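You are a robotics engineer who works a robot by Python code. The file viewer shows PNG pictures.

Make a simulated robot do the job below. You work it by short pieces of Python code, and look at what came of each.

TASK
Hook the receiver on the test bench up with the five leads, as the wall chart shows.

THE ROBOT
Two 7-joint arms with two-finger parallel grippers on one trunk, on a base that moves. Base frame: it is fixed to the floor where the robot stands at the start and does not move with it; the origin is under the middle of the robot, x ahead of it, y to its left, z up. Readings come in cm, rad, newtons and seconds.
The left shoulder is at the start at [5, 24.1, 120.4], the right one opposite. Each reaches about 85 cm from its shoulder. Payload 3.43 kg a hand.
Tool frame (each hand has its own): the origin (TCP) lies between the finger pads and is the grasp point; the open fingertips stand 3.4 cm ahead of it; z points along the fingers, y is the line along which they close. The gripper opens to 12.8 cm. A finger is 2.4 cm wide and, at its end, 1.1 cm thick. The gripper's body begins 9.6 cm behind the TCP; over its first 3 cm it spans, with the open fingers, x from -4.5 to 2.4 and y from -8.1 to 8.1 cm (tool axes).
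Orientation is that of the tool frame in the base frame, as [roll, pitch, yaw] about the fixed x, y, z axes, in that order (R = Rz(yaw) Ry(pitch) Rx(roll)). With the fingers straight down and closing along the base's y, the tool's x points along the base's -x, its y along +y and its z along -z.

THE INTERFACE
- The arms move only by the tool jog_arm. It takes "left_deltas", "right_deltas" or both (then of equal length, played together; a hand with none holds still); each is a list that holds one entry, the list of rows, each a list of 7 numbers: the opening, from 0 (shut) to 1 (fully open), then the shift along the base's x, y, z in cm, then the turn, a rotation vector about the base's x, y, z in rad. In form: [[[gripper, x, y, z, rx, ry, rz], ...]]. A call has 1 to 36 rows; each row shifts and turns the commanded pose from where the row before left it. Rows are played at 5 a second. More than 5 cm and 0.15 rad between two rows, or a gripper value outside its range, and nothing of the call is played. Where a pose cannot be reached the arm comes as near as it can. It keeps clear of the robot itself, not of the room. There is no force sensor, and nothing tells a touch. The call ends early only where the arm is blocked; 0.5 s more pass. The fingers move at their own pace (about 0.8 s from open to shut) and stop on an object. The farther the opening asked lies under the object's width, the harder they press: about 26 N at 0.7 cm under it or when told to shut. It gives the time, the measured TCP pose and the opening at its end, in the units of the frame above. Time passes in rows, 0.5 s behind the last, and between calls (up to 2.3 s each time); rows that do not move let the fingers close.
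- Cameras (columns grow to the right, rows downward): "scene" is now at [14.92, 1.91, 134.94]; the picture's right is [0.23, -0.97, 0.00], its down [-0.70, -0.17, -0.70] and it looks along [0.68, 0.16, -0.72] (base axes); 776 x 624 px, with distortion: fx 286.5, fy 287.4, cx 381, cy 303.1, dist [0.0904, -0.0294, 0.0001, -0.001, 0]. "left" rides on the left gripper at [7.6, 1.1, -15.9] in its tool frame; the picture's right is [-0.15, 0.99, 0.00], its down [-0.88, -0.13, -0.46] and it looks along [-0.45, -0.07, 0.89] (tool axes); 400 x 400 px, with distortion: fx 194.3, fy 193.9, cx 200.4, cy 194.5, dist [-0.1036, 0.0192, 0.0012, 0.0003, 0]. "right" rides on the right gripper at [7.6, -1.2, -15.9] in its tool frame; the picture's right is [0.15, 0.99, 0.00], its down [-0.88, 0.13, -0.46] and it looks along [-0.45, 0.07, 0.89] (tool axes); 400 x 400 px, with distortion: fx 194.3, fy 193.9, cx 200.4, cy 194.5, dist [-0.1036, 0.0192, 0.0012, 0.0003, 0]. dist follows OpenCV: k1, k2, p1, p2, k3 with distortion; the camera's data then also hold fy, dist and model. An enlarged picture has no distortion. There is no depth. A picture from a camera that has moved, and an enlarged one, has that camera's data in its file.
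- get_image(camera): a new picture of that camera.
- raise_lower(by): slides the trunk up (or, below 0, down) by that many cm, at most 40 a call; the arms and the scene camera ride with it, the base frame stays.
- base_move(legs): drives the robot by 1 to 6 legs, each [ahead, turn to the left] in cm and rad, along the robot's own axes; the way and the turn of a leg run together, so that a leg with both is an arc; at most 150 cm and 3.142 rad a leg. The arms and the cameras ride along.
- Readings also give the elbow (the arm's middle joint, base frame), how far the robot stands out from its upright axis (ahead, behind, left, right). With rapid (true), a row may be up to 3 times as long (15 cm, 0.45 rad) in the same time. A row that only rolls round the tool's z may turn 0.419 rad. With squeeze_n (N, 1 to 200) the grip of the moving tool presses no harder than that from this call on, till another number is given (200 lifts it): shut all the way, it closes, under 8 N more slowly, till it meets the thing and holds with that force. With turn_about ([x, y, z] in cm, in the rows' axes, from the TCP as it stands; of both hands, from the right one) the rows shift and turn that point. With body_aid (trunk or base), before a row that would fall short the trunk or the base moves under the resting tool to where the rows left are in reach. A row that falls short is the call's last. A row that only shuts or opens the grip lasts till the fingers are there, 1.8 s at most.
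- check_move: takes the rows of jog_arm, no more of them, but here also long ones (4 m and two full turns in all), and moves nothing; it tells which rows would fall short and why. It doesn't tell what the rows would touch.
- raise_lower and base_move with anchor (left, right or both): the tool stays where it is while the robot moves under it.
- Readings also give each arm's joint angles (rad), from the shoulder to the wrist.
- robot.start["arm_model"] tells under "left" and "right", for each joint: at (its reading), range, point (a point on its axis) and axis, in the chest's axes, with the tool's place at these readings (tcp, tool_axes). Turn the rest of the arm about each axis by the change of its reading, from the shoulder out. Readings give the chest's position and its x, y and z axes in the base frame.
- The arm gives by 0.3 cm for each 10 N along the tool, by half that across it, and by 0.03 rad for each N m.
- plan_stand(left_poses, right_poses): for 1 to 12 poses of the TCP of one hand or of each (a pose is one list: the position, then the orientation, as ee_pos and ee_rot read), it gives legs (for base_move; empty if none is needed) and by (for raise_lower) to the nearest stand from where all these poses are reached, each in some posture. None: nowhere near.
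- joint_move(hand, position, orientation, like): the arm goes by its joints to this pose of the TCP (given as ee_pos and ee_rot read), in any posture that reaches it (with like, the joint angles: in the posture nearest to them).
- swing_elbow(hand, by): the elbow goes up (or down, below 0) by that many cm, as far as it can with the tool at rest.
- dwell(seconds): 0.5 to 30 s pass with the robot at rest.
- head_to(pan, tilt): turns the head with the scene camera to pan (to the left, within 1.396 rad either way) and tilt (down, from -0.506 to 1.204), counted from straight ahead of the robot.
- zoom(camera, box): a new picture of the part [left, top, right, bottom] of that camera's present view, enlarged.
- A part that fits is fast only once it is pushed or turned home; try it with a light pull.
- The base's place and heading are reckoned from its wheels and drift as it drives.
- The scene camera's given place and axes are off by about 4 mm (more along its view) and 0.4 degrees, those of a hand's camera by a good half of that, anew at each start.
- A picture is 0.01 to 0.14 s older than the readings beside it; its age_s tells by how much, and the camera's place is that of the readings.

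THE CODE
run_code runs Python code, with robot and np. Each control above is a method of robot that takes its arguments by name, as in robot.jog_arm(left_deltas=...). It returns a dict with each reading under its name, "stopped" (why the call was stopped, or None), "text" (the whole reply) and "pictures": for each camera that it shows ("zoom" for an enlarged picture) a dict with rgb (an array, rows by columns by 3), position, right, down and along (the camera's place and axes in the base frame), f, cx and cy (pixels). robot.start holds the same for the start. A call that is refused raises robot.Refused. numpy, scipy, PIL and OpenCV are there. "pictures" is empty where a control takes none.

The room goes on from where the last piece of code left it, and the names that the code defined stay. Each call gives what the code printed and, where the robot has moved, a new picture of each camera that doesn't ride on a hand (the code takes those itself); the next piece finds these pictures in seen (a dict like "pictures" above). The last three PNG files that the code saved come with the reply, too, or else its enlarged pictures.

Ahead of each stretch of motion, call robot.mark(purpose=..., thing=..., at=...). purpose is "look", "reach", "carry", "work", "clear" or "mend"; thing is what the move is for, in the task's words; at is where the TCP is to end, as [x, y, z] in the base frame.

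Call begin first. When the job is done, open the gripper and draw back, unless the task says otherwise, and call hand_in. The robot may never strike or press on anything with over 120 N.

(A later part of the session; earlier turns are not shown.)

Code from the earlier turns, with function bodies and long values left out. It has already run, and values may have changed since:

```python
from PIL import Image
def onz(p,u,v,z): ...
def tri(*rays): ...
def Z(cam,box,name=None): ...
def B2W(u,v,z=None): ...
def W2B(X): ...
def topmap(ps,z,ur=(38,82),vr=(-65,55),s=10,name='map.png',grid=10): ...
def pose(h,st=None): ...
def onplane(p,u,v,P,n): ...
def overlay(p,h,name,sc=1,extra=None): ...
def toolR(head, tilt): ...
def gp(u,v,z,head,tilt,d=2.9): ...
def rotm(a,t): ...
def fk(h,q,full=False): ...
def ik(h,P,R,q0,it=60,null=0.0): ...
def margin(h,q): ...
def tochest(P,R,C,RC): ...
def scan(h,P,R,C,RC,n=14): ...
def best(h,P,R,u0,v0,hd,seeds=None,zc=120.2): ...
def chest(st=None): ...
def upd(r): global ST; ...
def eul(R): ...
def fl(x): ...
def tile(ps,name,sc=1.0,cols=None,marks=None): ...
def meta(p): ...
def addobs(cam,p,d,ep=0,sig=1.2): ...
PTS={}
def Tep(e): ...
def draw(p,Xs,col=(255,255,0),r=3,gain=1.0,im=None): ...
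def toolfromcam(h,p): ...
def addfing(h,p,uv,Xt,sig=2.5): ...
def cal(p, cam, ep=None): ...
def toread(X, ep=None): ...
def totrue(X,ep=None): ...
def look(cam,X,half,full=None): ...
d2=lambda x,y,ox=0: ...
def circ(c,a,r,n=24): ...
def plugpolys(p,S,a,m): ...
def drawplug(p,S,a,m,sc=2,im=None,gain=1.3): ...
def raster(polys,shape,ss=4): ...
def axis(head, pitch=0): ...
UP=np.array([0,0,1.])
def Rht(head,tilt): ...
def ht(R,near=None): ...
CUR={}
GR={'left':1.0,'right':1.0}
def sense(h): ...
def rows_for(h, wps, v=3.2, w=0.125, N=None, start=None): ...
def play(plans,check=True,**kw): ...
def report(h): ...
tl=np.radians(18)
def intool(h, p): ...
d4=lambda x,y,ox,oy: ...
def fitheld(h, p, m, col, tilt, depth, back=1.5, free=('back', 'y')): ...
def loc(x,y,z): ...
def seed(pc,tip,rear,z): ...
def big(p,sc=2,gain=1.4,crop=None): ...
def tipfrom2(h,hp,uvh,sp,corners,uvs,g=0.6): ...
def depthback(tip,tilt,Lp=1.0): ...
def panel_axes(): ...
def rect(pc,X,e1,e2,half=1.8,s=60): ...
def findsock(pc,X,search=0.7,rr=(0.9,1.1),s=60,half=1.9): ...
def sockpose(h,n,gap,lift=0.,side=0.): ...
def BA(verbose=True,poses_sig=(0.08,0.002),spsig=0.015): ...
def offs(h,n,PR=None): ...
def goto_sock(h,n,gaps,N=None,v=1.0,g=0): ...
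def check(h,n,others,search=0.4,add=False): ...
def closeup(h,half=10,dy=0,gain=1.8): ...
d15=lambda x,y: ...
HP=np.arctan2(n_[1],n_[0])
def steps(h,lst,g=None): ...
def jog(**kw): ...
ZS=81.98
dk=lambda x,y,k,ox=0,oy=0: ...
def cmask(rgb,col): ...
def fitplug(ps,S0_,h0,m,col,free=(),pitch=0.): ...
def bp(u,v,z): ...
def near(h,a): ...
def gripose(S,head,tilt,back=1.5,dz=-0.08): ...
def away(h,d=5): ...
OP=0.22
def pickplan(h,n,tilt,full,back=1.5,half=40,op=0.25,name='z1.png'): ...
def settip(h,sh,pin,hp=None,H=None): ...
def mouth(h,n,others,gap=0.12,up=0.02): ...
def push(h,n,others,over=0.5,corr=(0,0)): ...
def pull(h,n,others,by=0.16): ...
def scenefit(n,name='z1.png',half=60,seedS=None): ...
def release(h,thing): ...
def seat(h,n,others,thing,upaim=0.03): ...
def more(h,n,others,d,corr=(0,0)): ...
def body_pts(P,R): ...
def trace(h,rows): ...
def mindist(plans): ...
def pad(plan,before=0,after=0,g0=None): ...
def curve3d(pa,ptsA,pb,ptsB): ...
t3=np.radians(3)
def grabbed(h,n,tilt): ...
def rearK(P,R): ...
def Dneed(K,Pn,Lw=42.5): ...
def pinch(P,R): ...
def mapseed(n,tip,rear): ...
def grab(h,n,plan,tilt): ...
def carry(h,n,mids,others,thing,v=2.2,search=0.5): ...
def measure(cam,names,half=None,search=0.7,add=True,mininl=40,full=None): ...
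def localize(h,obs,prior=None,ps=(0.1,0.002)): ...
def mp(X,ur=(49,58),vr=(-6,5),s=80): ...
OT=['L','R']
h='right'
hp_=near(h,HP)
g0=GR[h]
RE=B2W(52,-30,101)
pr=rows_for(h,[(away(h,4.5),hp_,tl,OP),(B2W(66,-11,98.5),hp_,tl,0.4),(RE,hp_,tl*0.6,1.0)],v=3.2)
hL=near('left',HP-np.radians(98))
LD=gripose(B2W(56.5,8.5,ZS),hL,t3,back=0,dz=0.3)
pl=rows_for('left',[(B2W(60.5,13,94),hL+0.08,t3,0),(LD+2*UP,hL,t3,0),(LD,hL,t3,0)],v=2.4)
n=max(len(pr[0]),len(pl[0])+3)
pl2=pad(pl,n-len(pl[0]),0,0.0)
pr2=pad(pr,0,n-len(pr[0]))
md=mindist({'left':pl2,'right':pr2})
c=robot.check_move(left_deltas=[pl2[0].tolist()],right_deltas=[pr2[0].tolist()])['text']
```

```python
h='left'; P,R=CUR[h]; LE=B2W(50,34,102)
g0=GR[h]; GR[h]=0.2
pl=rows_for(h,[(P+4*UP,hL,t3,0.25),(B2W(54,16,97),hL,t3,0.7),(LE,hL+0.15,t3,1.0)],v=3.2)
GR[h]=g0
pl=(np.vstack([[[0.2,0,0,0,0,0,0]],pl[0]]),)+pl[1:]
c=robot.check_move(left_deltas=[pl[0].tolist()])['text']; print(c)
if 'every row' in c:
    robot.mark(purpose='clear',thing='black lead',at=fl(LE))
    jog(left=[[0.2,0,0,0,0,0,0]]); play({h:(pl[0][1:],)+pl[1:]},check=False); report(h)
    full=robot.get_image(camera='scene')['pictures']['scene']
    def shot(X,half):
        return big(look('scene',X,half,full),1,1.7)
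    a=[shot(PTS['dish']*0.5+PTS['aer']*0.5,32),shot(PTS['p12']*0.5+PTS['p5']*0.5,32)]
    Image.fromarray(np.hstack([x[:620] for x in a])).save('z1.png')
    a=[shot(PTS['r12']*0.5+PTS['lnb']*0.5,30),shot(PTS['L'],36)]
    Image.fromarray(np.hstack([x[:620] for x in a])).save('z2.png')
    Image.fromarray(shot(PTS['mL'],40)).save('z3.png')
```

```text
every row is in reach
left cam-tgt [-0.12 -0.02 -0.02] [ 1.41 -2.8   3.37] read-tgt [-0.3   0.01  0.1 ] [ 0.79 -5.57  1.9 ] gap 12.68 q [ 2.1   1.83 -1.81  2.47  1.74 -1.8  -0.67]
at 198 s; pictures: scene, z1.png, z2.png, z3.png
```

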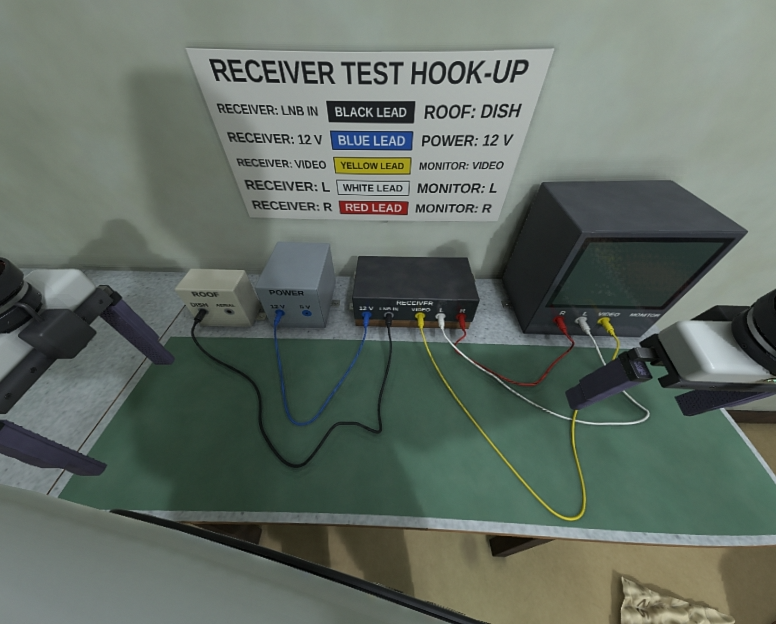

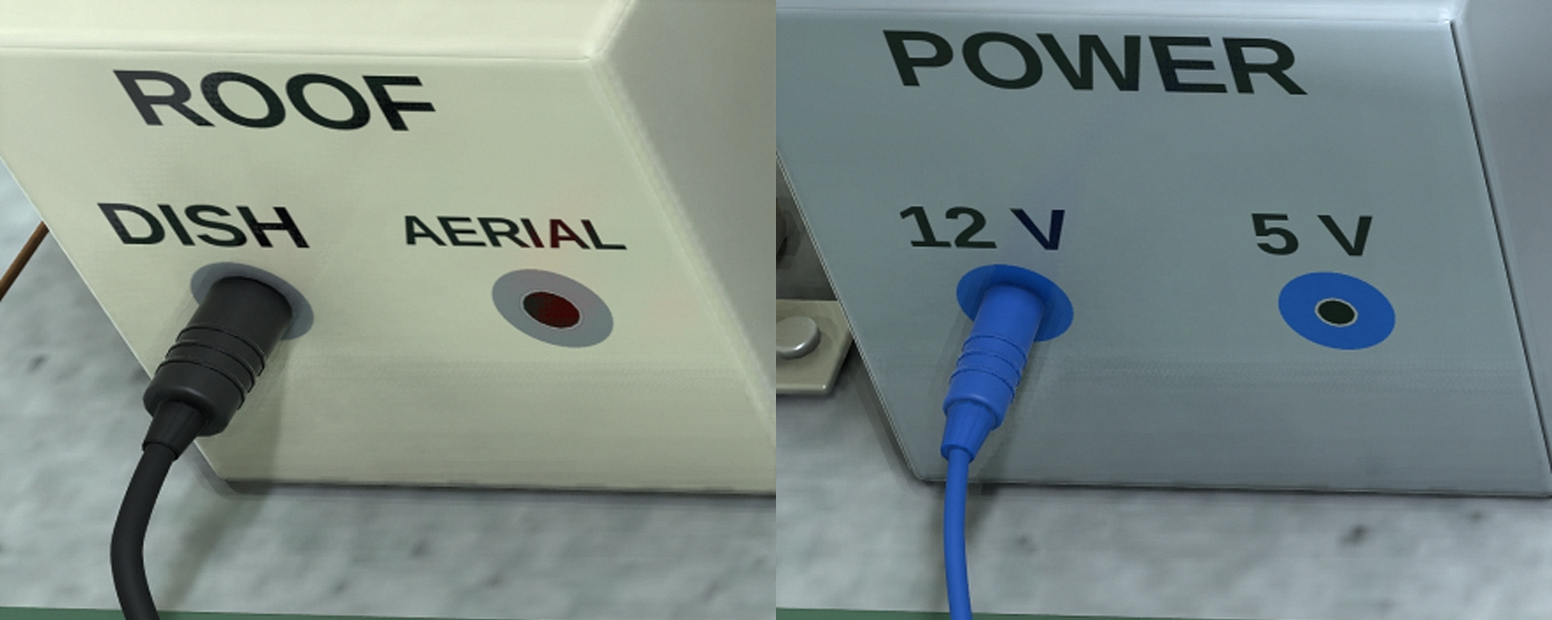

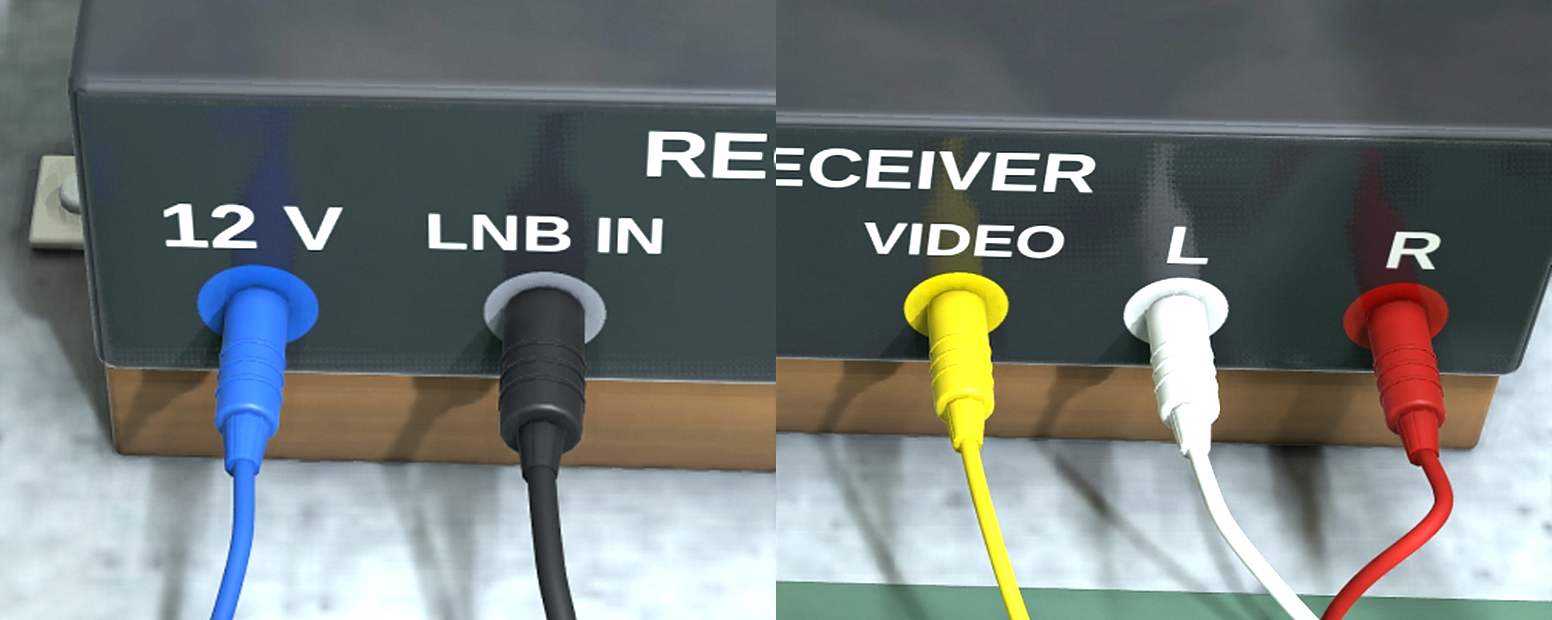

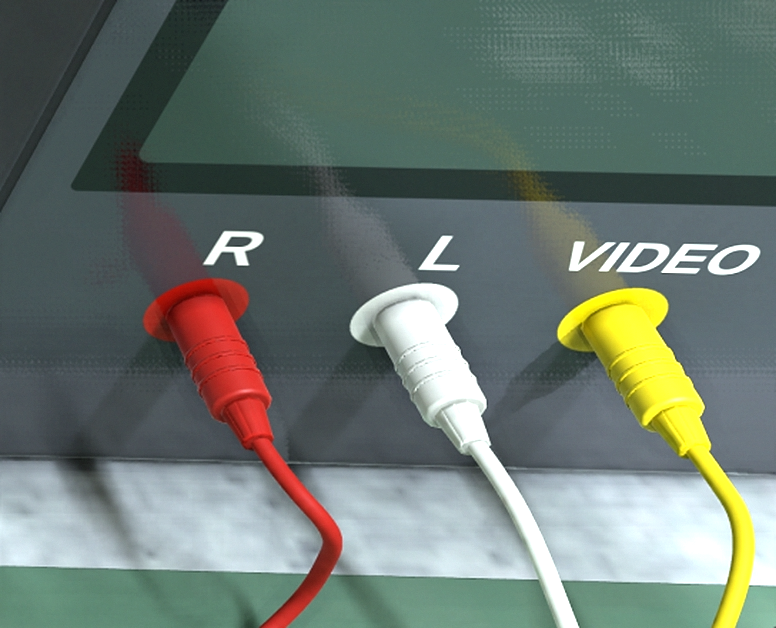

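Request:
hand_in()

```text
Handed in.
```

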